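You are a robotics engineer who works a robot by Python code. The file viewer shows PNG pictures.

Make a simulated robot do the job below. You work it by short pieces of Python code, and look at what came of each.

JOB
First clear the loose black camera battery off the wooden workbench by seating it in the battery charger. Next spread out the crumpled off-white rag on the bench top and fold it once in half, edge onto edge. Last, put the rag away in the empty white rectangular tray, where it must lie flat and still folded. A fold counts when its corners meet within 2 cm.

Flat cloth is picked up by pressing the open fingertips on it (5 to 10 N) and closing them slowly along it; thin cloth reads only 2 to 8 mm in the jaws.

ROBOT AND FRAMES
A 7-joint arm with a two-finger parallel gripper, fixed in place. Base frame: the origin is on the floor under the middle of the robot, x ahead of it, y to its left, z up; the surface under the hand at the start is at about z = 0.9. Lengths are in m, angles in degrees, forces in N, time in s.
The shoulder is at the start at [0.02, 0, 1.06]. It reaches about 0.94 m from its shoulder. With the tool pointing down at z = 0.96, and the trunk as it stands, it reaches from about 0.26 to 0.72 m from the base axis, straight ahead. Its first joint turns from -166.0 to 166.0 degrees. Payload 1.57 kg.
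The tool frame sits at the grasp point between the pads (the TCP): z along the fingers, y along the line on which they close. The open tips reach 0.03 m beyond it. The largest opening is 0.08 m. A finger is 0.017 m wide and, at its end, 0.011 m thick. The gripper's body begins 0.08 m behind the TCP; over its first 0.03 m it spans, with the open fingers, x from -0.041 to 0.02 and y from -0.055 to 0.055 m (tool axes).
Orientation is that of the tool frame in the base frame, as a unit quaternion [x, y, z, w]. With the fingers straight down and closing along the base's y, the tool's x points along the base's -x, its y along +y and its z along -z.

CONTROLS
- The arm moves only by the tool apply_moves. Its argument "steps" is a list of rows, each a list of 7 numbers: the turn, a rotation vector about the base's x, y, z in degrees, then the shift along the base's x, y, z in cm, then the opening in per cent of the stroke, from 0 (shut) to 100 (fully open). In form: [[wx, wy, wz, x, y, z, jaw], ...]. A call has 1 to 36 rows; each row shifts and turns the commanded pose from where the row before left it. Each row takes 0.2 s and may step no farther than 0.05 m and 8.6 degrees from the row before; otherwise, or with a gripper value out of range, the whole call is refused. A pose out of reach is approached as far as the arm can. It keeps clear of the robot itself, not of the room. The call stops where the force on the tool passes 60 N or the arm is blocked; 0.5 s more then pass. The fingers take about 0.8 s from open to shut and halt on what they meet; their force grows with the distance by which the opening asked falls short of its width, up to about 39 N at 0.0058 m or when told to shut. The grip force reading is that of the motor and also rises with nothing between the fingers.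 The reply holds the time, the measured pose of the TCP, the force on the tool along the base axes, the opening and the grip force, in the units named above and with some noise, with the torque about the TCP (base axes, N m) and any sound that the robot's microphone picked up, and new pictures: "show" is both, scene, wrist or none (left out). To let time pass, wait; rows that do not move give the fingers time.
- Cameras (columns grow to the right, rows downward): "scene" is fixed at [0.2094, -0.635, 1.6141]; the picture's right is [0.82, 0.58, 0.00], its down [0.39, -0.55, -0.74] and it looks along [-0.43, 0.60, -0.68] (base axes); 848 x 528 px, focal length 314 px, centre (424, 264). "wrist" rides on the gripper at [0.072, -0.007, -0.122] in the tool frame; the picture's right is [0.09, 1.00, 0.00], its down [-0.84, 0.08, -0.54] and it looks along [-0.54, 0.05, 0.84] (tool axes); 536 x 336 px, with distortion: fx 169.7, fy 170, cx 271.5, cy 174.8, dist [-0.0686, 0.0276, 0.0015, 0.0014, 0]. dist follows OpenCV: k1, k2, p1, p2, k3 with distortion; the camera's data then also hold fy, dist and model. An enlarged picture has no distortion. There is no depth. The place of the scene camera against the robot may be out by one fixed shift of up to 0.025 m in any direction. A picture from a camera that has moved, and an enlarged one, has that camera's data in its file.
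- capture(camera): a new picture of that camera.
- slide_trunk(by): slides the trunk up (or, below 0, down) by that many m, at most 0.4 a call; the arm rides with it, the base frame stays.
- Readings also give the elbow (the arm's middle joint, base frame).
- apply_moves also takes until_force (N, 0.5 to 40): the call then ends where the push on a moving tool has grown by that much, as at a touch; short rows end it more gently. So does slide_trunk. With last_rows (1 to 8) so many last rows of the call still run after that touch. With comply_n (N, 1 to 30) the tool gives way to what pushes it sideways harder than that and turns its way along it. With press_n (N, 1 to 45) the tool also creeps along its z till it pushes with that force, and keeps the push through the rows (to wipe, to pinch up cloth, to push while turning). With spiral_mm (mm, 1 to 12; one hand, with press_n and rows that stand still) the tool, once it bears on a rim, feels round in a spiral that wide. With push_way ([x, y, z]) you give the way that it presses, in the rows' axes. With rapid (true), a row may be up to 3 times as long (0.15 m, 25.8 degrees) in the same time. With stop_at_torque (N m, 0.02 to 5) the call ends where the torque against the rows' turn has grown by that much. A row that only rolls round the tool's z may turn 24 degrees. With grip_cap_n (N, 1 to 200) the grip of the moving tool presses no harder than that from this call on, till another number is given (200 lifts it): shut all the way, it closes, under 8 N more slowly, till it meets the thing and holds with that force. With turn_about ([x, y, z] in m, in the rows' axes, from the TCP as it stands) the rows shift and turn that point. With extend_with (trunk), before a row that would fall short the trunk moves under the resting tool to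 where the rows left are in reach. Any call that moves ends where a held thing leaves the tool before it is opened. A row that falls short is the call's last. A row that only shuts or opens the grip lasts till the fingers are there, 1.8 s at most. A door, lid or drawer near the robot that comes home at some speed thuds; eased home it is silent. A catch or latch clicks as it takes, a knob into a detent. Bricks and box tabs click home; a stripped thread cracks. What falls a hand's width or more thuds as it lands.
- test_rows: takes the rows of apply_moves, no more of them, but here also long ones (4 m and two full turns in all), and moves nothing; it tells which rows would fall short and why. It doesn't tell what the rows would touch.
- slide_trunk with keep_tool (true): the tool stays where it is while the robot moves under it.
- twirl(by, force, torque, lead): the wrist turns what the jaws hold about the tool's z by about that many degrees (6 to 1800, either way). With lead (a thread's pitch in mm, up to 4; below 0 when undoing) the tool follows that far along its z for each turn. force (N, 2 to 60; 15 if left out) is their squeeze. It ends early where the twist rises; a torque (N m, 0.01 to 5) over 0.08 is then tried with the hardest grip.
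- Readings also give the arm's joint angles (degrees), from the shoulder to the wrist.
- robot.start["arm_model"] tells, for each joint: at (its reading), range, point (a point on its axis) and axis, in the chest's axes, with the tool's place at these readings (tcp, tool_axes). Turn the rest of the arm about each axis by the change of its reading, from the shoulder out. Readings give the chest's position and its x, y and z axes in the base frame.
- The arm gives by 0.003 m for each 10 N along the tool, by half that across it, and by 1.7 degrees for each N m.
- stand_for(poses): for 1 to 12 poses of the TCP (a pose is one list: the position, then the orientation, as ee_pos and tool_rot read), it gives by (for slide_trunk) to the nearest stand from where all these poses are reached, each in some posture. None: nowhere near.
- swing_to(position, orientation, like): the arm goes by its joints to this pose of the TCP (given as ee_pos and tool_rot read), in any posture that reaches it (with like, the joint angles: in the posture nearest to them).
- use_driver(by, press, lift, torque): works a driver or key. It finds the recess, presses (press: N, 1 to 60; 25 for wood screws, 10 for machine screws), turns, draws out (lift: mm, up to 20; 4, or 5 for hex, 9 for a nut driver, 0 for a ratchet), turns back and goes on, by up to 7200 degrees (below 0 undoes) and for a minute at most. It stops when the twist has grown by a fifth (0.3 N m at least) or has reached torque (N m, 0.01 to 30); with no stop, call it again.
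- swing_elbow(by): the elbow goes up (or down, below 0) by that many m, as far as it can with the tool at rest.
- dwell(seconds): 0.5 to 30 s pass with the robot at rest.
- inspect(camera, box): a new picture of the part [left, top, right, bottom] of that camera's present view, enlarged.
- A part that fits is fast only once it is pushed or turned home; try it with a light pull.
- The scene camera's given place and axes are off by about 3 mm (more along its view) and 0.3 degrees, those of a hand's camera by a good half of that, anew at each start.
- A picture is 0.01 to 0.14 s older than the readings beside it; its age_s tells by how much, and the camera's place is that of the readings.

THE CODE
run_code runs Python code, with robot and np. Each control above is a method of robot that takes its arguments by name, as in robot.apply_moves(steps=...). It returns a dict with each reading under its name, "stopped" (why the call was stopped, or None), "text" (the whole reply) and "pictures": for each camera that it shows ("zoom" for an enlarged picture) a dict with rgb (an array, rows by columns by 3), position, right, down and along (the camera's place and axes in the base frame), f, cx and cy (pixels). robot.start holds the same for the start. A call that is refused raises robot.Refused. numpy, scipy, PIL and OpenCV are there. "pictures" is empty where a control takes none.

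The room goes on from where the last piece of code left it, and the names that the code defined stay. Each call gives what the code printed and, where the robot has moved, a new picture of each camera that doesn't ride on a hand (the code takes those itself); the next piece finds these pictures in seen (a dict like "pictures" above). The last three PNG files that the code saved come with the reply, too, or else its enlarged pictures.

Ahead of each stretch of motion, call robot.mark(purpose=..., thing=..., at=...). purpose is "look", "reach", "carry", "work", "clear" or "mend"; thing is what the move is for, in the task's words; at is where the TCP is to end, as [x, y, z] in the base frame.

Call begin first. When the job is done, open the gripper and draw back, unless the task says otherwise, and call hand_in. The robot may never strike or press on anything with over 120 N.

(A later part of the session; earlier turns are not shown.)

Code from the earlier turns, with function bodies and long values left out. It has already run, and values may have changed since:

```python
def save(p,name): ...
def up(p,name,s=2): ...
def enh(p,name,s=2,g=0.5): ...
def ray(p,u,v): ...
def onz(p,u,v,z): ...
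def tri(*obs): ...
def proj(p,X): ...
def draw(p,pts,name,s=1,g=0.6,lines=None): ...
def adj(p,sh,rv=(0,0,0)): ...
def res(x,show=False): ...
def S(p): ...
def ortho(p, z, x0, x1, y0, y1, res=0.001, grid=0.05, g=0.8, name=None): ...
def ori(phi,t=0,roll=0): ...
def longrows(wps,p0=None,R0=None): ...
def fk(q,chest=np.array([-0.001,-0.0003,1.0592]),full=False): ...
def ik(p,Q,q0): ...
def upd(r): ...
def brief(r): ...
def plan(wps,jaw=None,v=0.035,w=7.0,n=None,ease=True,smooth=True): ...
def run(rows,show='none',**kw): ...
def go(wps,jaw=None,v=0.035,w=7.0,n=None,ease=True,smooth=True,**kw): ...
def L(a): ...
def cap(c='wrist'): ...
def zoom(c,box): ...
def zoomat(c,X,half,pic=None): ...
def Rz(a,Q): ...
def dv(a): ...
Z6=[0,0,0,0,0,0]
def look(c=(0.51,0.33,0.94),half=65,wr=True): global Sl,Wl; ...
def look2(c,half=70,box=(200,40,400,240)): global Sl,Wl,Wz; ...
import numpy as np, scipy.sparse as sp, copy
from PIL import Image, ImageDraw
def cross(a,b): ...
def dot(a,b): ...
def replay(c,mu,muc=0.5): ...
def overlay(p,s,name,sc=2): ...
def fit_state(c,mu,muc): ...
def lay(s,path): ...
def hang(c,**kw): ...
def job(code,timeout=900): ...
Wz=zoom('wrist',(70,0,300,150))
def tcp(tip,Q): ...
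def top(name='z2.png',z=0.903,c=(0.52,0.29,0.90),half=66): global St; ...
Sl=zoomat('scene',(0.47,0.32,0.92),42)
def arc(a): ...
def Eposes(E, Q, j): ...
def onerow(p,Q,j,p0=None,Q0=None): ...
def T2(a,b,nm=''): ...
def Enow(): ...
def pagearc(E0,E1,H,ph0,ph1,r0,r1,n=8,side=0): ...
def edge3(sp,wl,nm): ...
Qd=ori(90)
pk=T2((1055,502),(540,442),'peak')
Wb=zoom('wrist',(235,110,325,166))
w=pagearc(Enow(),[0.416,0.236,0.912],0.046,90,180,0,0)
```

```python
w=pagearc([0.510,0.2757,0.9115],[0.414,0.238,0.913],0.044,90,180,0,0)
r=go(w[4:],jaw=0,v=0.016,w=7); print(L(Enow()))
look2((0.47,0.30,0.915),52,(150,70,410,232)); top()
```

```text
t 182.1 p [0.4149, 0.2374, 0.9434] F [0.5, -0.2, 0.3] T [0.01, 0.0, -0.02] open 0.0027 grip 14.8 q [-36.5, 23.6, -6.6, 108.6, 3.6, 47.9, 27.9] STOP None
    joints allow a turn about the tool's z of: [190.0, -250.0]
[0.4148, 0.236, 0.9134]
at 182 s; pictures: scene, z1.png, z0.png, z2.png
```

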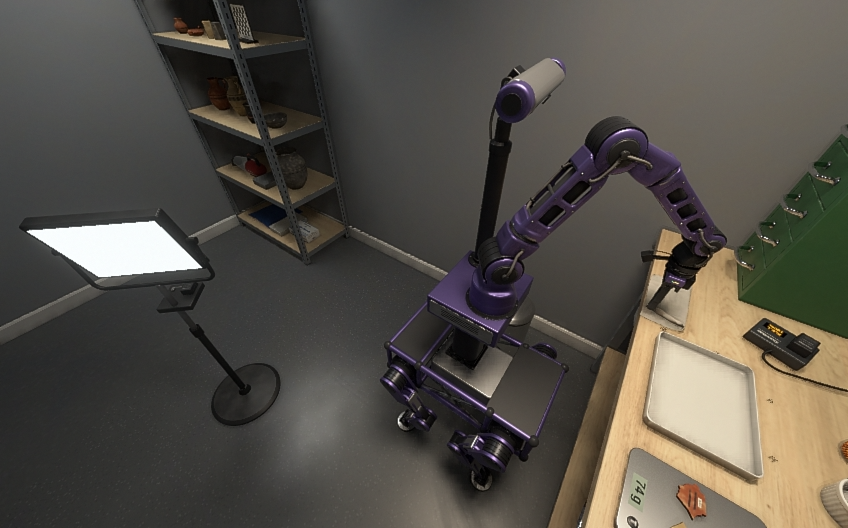

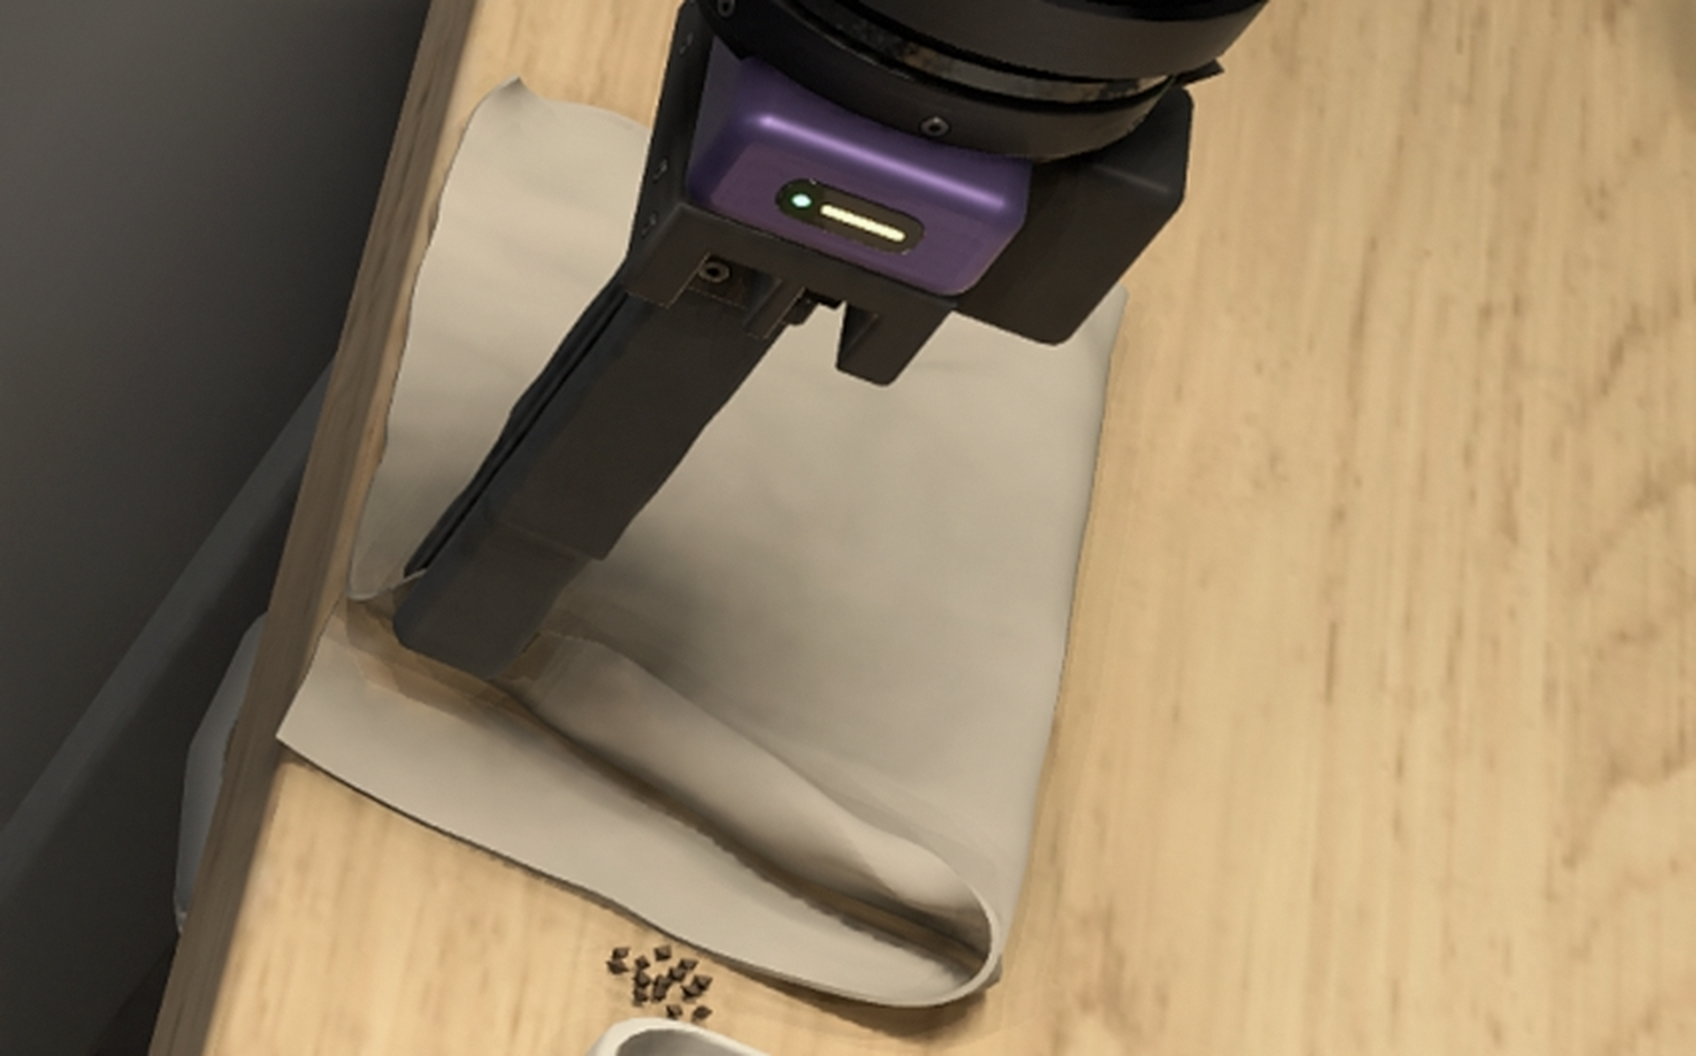

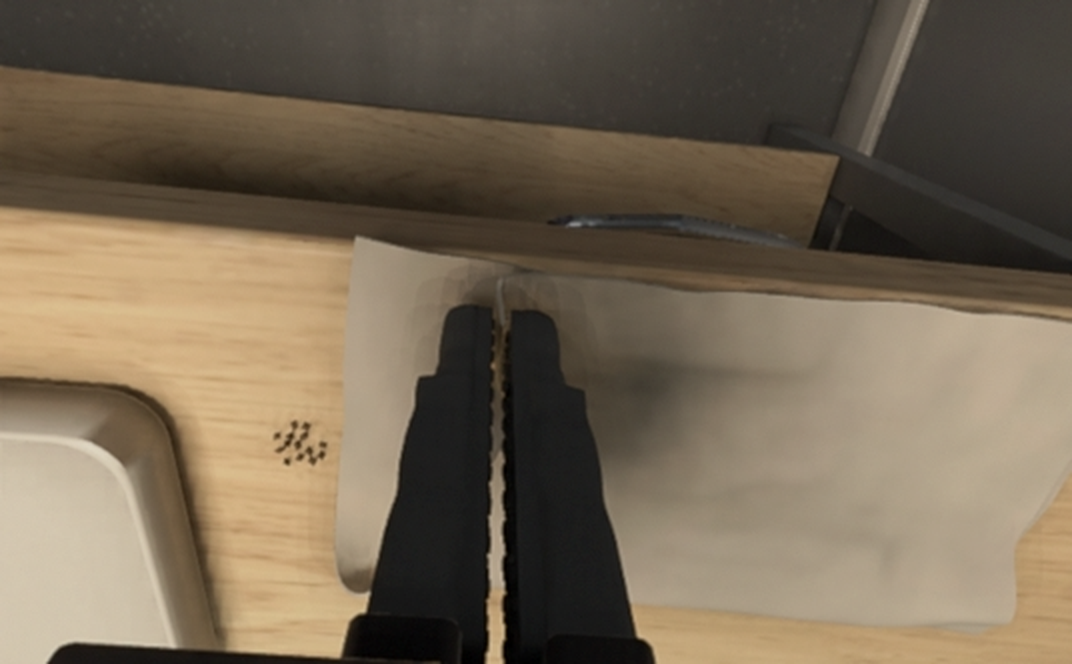

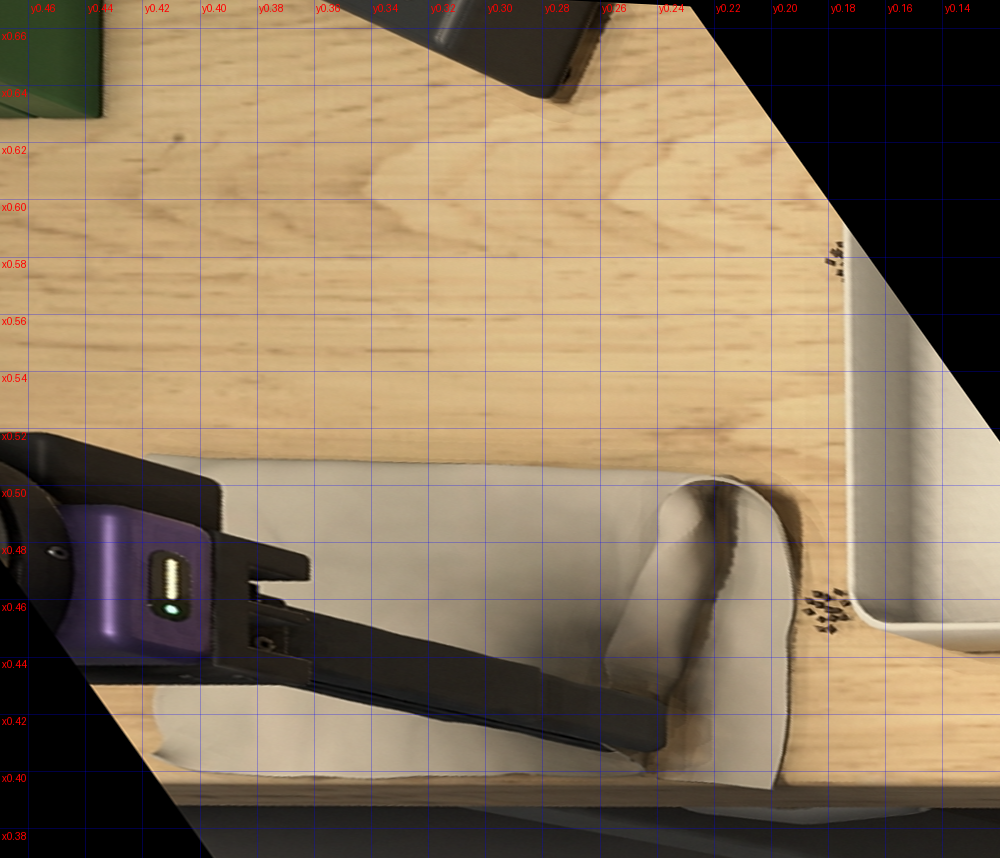

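```python
robot.mark(purpose='work',thing='off-white rag',at=[0.414,0.237,0.939])
r=run([[0,0,0,-0.05,0,-0.25,0],[0,0,0,-0.03,0,-0.15,14],[0,0,0,0,0,-0.05,28],Z6+[36]],grip_cap_n=200)
look2((0.44,0.23,0.915),30,(215,100,335,175))
```

```text
t 183.3 p [0.4129, 0.2372, 0.939] F [0.8, 0.1, 0.6] T [0.01, 0.0, 0.02] open 0.0288 grip 0.0 q [-36.5, 24.0, -6.6, 108.9, 3.7, 47.3, 27.9] STOP None
    joints allow a turn about the tool's z of: [190.0, -250.0]
at 184 s; pictures: scene, z1.png, z0.png
```

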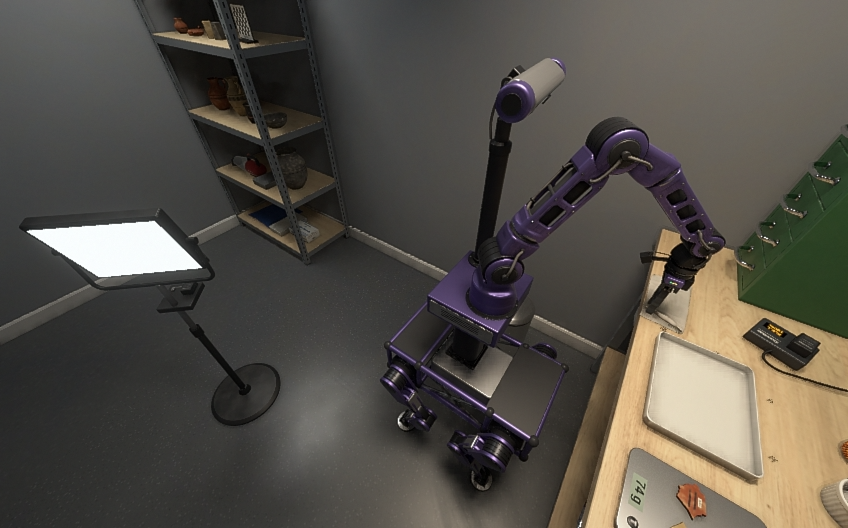

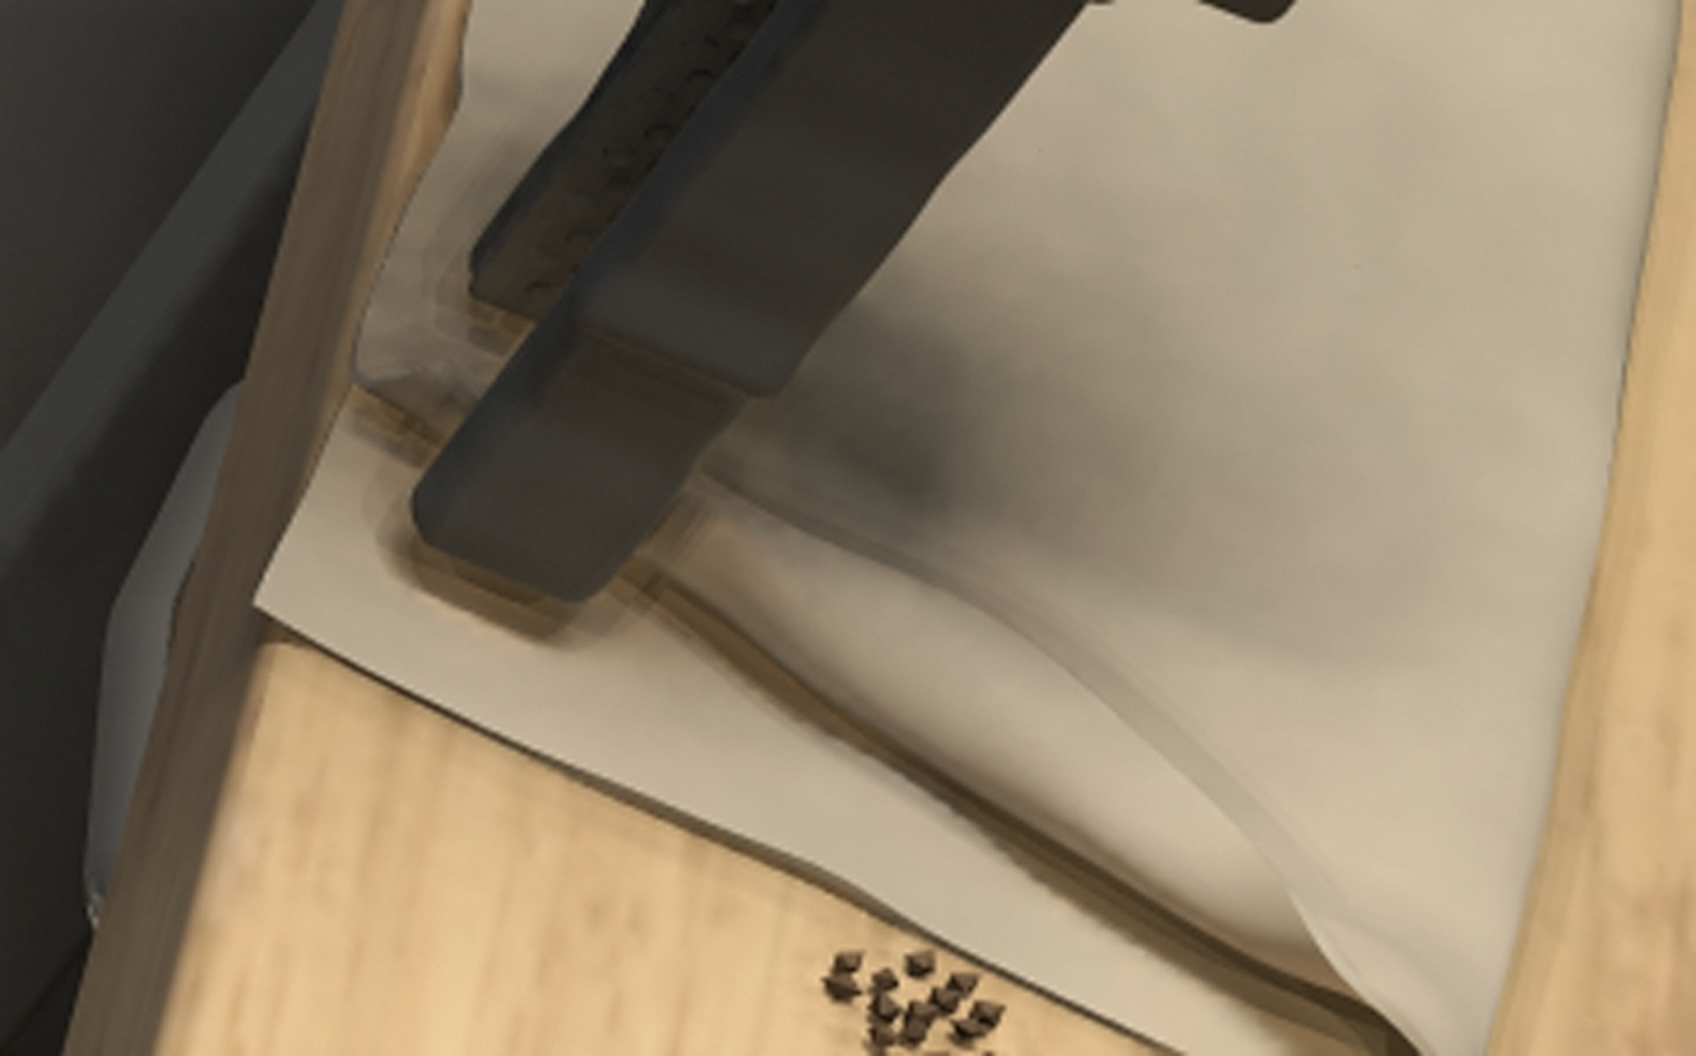

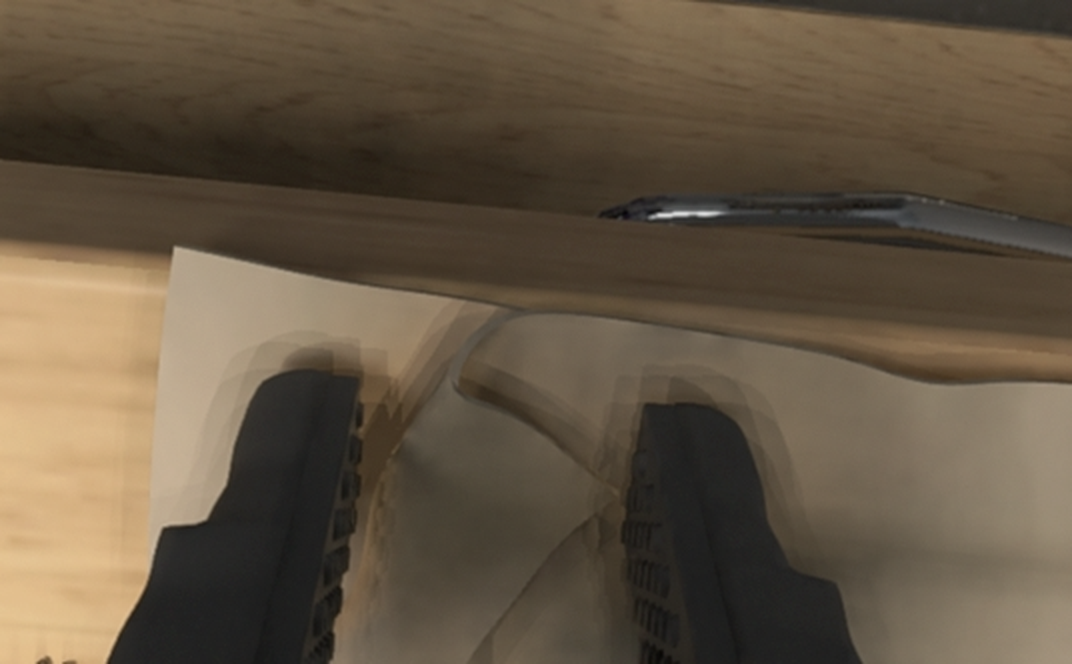

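```python
robot.mark(purpose='work',thing='off-white rag',at=[0.412,0.212,0.946])
rows=[[0,0,0,0,dy,dz,36] for dy,dz in ((-0.25,0.2),(-0.4,0.3),(-0.45,0.2),(-0.5,0.1),(-0.5,0.0),(-0.4,-0.1))]
r=run(rows)
look2((0.44,0.23,0.915),30,(215,100,335,175))
```

```text
t 185.1 p [0.4144, 0.2114, 0.9457] F [-0.4, 0.8, 0.1] T [-0.02, 0.0, 0.02] open 0.0288 grip 0.2 q [-34.3, 21.7, -7.1, 111.1, 3.6, 47.5, 25.1] STOP None
    joints allow a turn about the tool's z of: [190.0, -250.0]
at 185 s; pictures: scene, z1.png, z0.png
```

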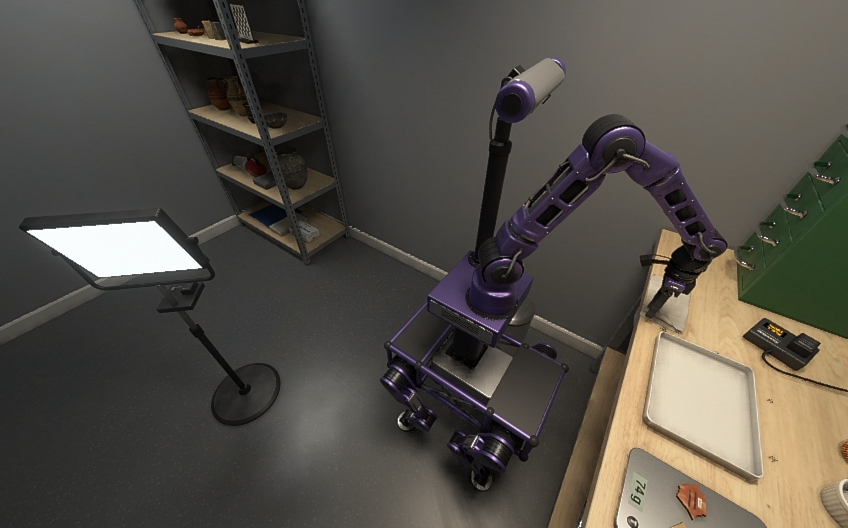

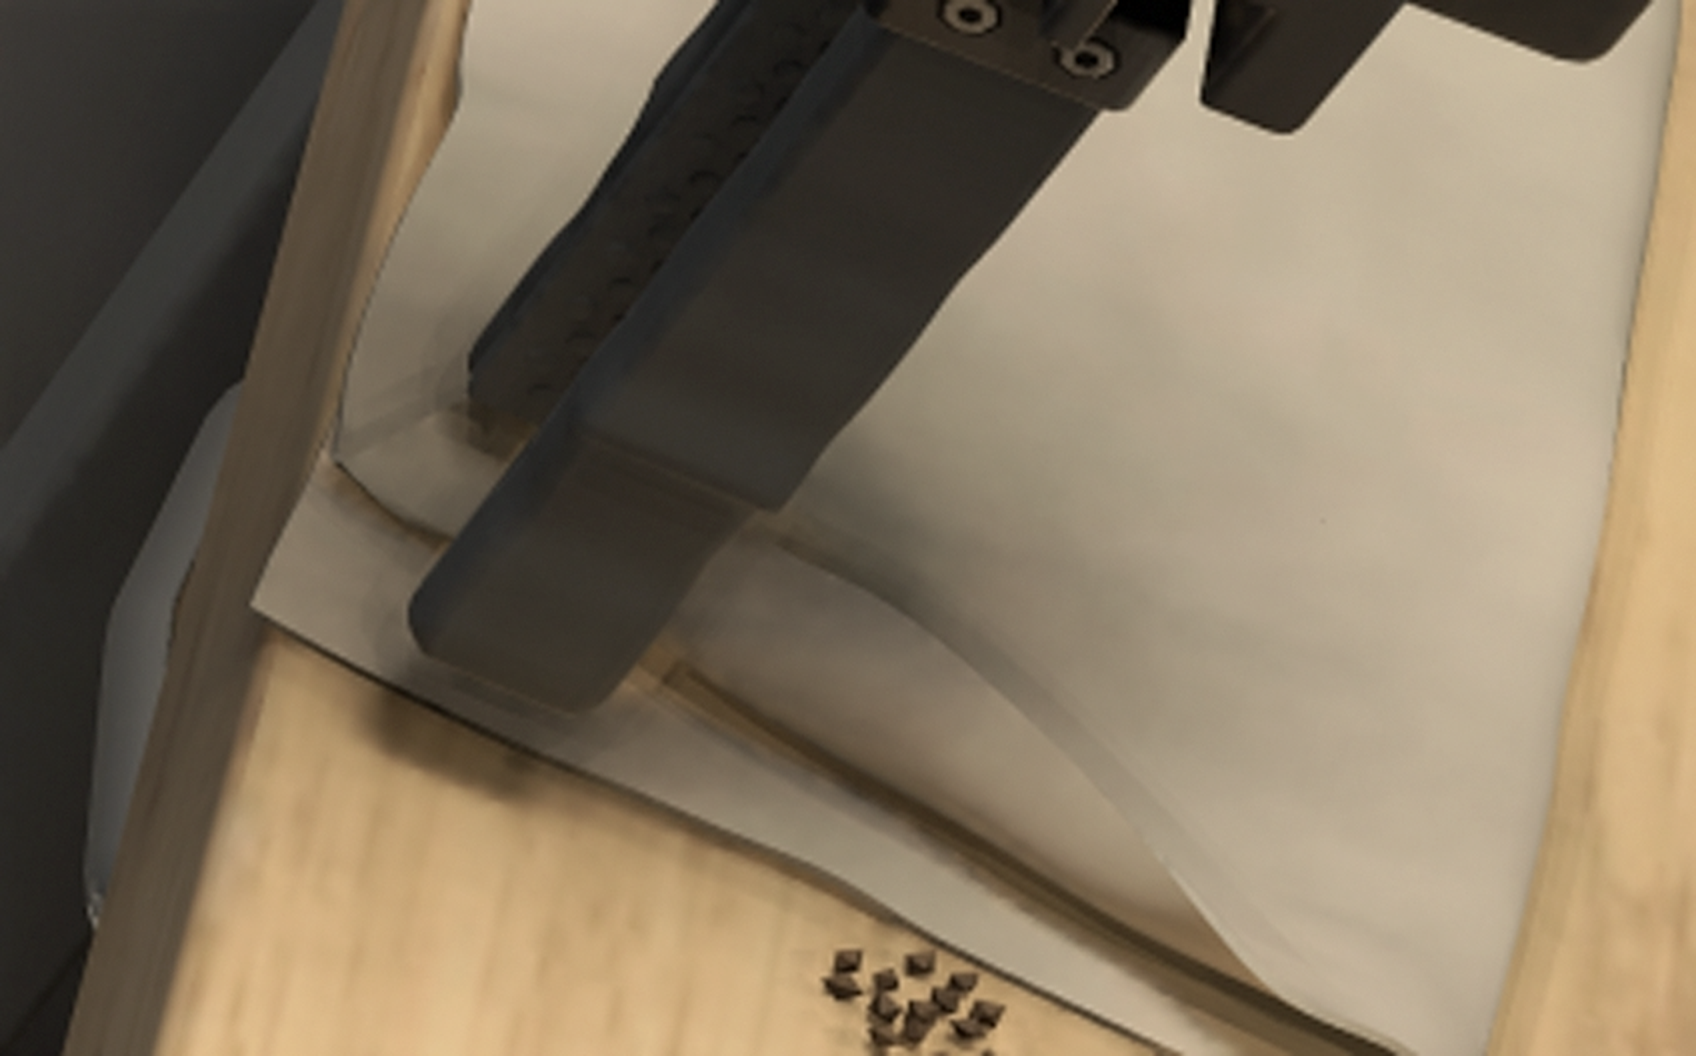

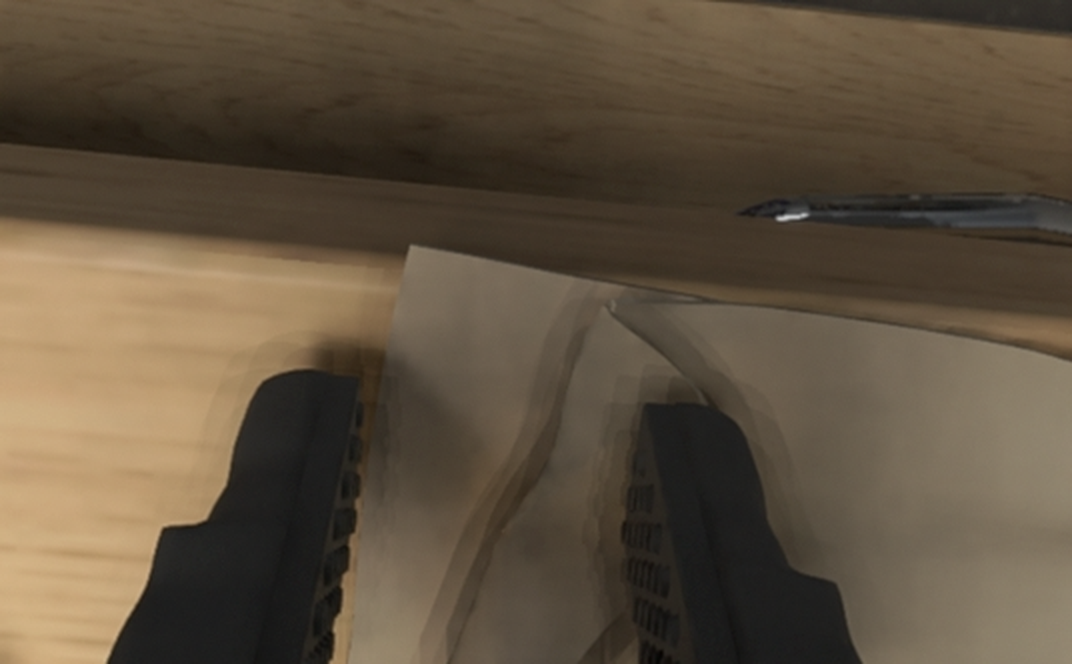

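```python
T2((335,460),(608,305),'crease'); T2((251,604),(410,245),'C2')
robot.mark(purpose='mend',thing='off-white rag',at=[0.414,0.238,0.948])
r=go([([0.414,0.215,0.956],ori(180)),([0.414,0.230,0.957],ori(180)),([0.414,0.238,0.950],ori(180))],jaw=50,v=0.014)
look2((0.44,0.23,0.915),30,(215,100,335,175))
```

```text
crease [0.3968, 0.2222, 0.9052] [-0.0003 -0.     -0.0001] tool [0.0174, 0.0108, 0.0406]
C2 [0.3933, 0.1994, 0.9019] [-0.0005 -0.     -0.0002] tool [0.0209, -0.012, 0.0439]
t 186.4 p [0.4131, 0.2396, 0.9516] F [0.5, -0.4, -0.3] T [0.05, -0.01, -0.02] open 0.0402 grip 0.1 q [-36.7, 22.9, -6.4, 108.3, 3.3, 49.0, 28.5] STOP None
    joints allow a turn about the tool's z of: [190.0, -250.0]
at 186 s; pictures: scene, z1.png, z0.png
```

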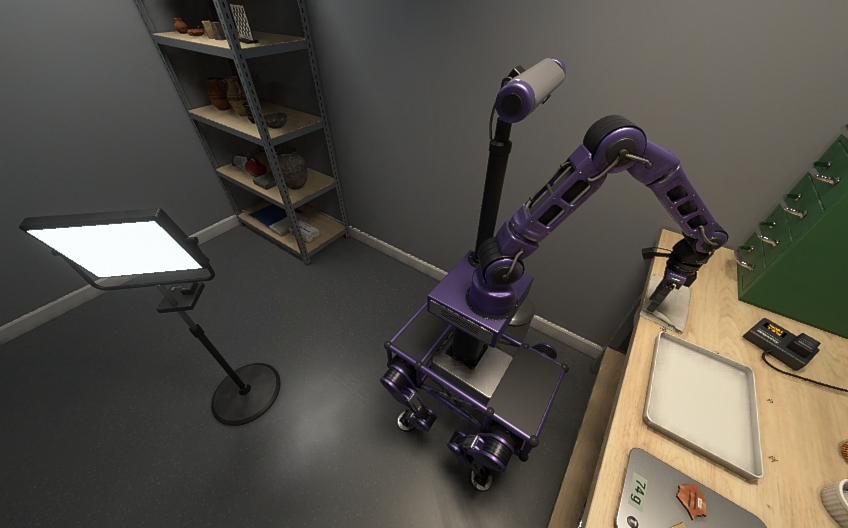

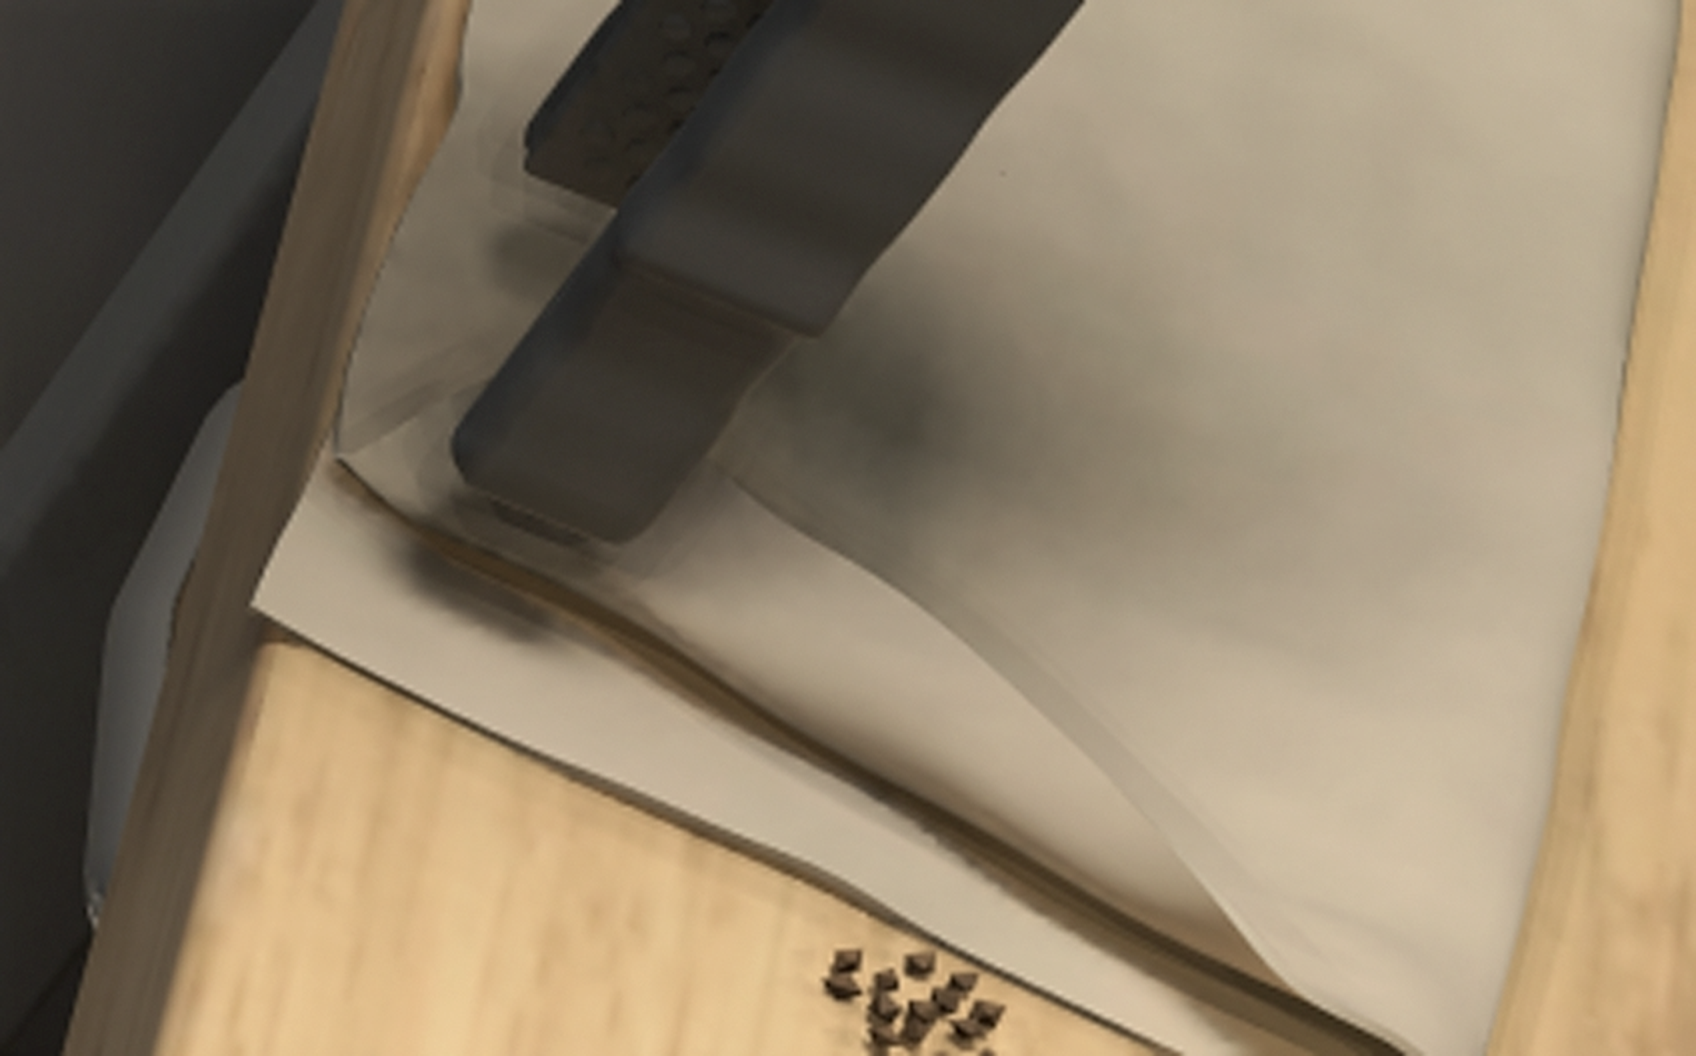

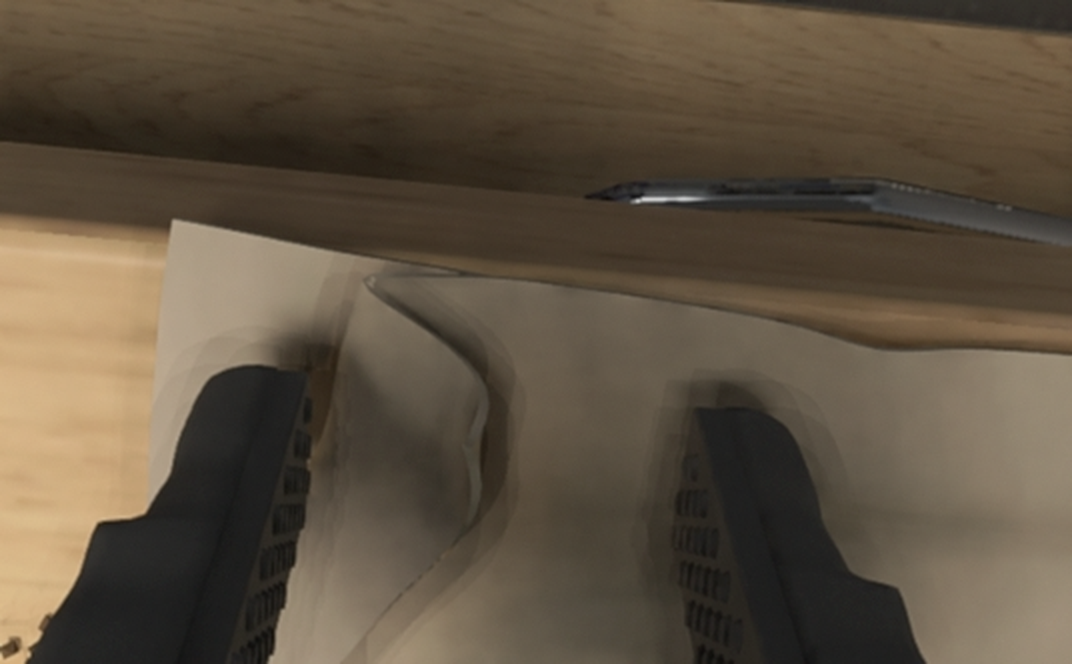

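```python
Wb=zoom('wrist',(225,118,315,174))
a=Wb['rgb'].astype(float); g=np.clip((a-60)/(150-60),0,1)*255
Image.fromarray(g.astype(np.uint8)).resize((Wb['rgb'].shape[1]*3,Wb['rgb'].shape[0]*3),Image.LANCZOS).save('z0.png')
for z in (0.908,0.912,0.916,0.92): print([L(onz(Wz,u/2,v/2,z)) for u,v in ((485,385),(470,440),(470,525),(380,615))])
```

```text
[[0.406, 0.236, 0.908], [0.4133, 0.2347, 0.908], [0.4248, 0.2357, 0.908], [0.4391, 0.225, 0.908]]
[[0.4044, 0.2359, 0.912], [0.4115, 0.2347, 0.912], [0.4227, 0.2356, 0.912], [0.4366, 0.2252, 0.912]]
[[0.4028, 0.2358, 0.916], [0.4097, 0.2346, 0.916], [0.4206, 0.2355, 0.916], [0.4342, 0.2254, 0.916]]
[[0.4012, 0.2357, 0.92], [0.4079, 0.2345, 0.92], [0.4186, 0.2354, 0.92], [0.4318, 0.2256, 0.92]]
at 186 s; pictures: z0.png
```

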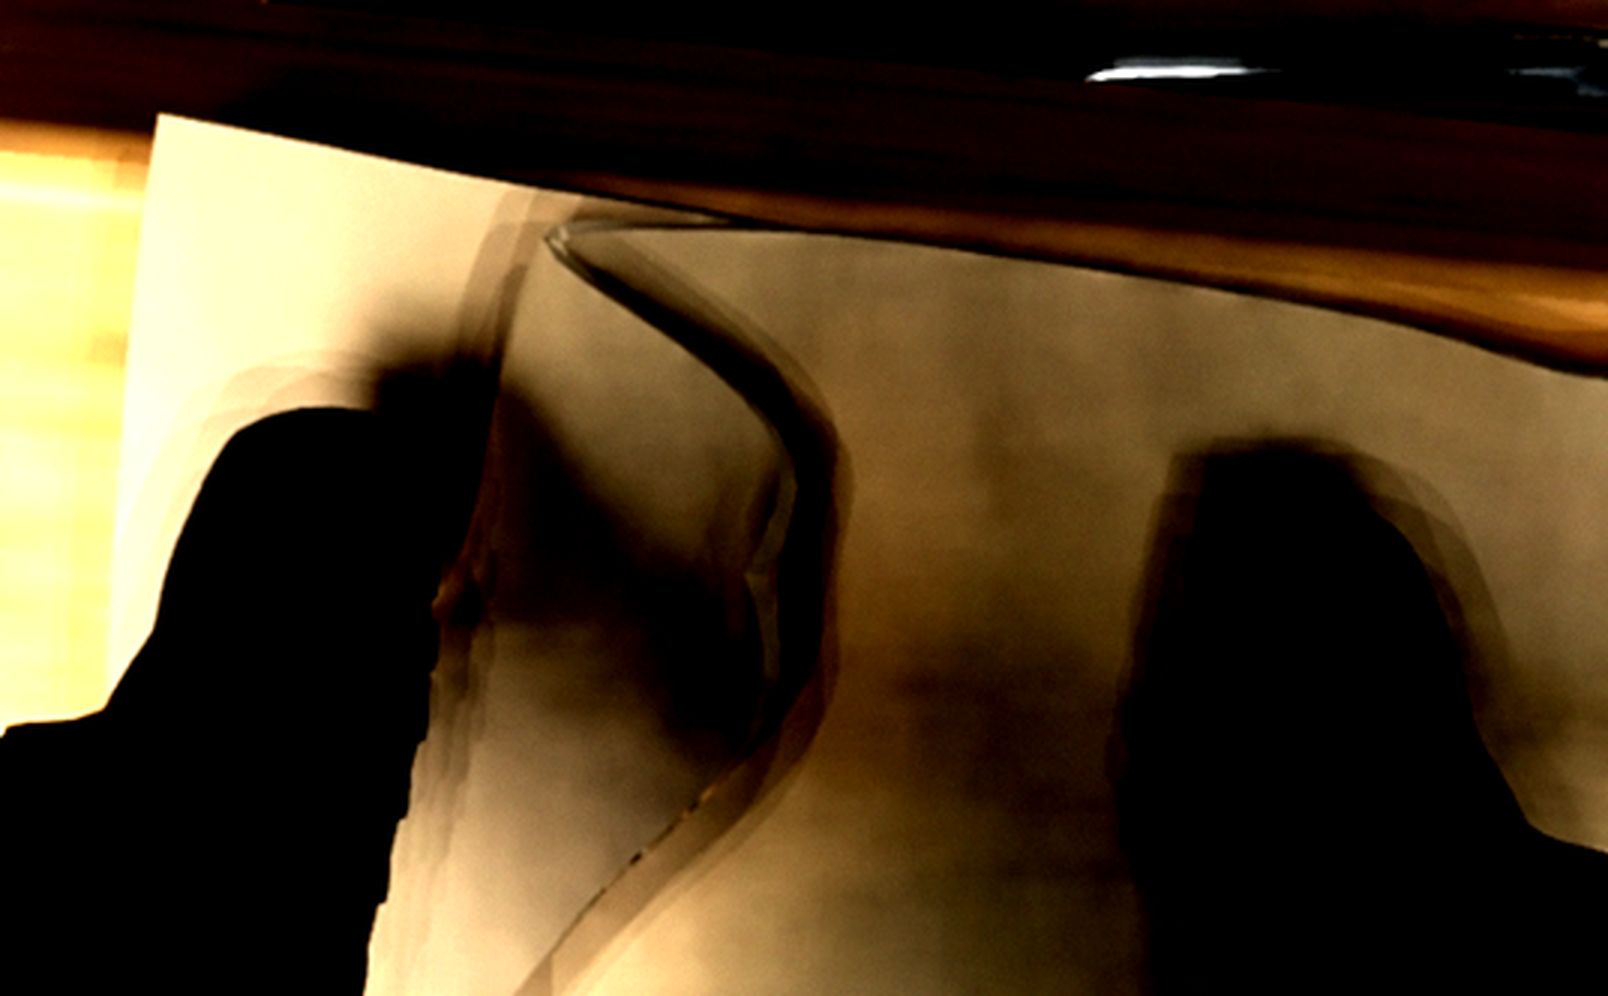

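```python
Q=ori(180); robot.mark(purpose='mend',thing='off-white rag',at=[0.413,0.222,0.939])
r=go([([0.413,0.232,0.946],Q),([0.413,0.2290,0.9357],Q)],jaw=31,v=0.006,until_force=2)
look2((0.44,0.23,0.915),30,(225,118,315,174))
```

```text
t 187.7 p [0.4137, 0.2269, 0.9337] F [0.0, -0.1, 0.4] T [0.03, -0.02, -0.02] open 0.0243 grip 0.1 q [-35.3, 23.5, -6.4, 110.6, 3.7, 45.9, 26.8] STOP None
    joints allow a turn about the tool's z of: [190.0, -250.0]
at 188 s; pictures: scene, z1.png, z0.png
```

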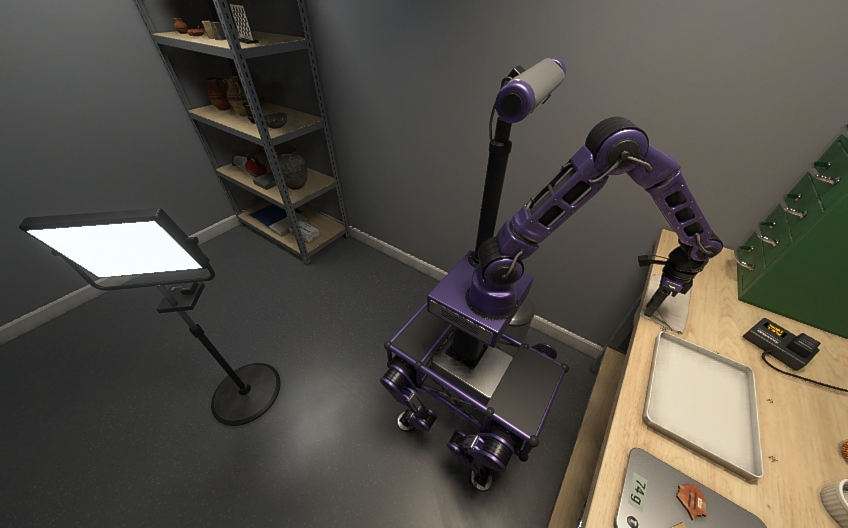

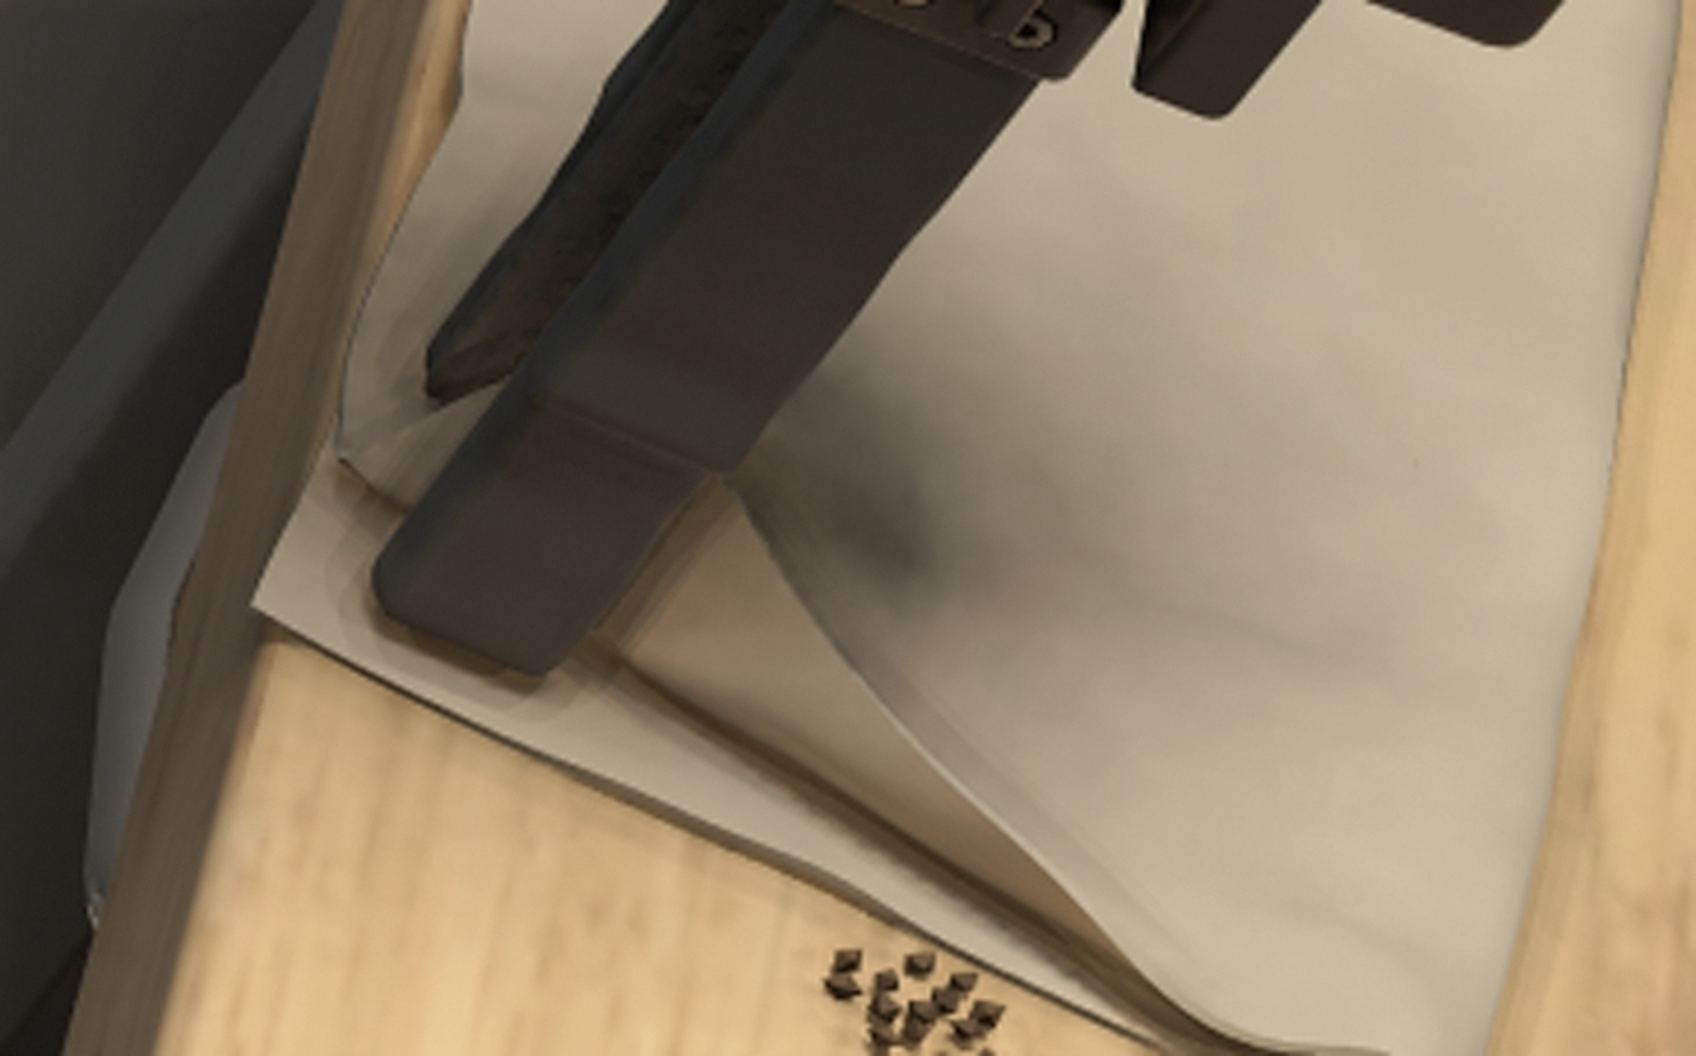

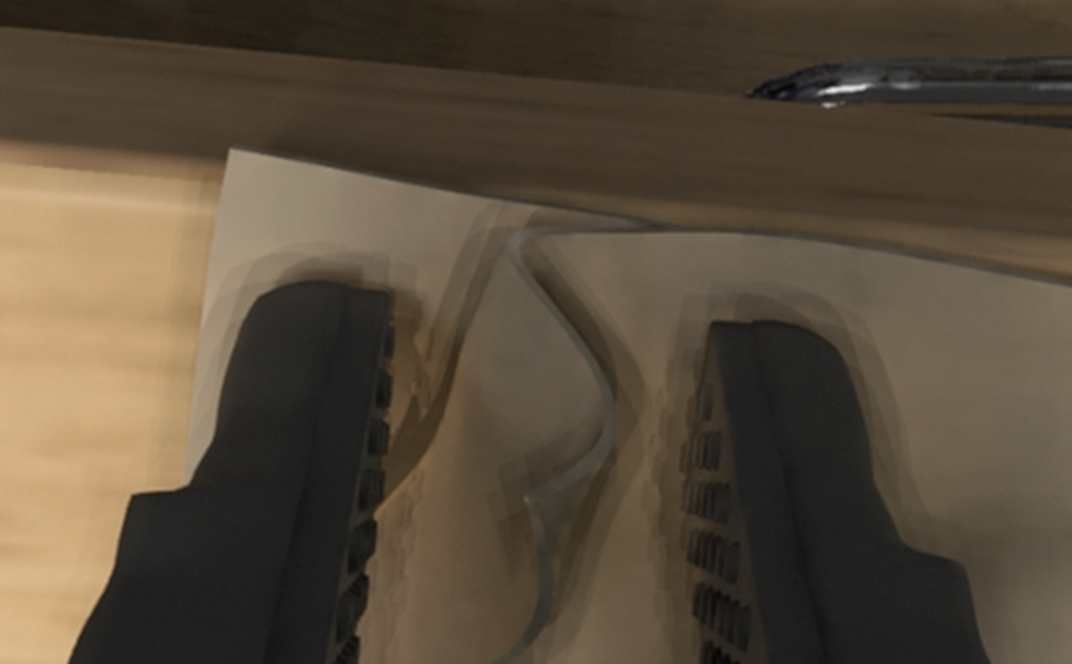

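```python
robot.mark(purpose='work',thing='off-white rag',at=[0.411,0.202,0.933])
rows=[[0,0,0,dx,dy,dz,31] for dx,dy,dz in ((0,-0.15,0.3),(-0.05,-0.4,0.25),(-0.05,-0.5,0.2),(-0.05,-0.5,0.1),(0,-0.45,-0.1),(0,-0.3,-0.25),(0,-0.1,-0.3))]
r=run(rows)
r=run([Z6+[31]]*6,press_n=8)
look2((0.44,0.23,0.915),30,(215,100,335,175))
```

```text
t 189.8 p [0.4108, 0.2025, 0.9362] F [0.6, 0.6, -0.6] T [0.02, -0.01, 0.0] open 0.0243 grip 0.1 q [-33.3, 21.7, -6.8, 113.1, 3.7, 45.1, 24.3] STOP None
    joints allow a turn about the tool's z of: [200.0, -250.0]
t 191.2 p [0.4119, 0.2037, 0.9319] F [-1.5, -0.4, 7.9] T [0.11, 0.07, 0.03] open 0.0244 grip 0.0 q [-33.0, 22.2, -6.6, 113.3, 4.1, 44.4, 23.9] STOP None
    mean force: [-0.84, -0.8, 5.78]
    joints allow a turn about the tool's z of: [200.0, -250.0]
at 191 s; pictures: scene, z1.png, z0.png
```

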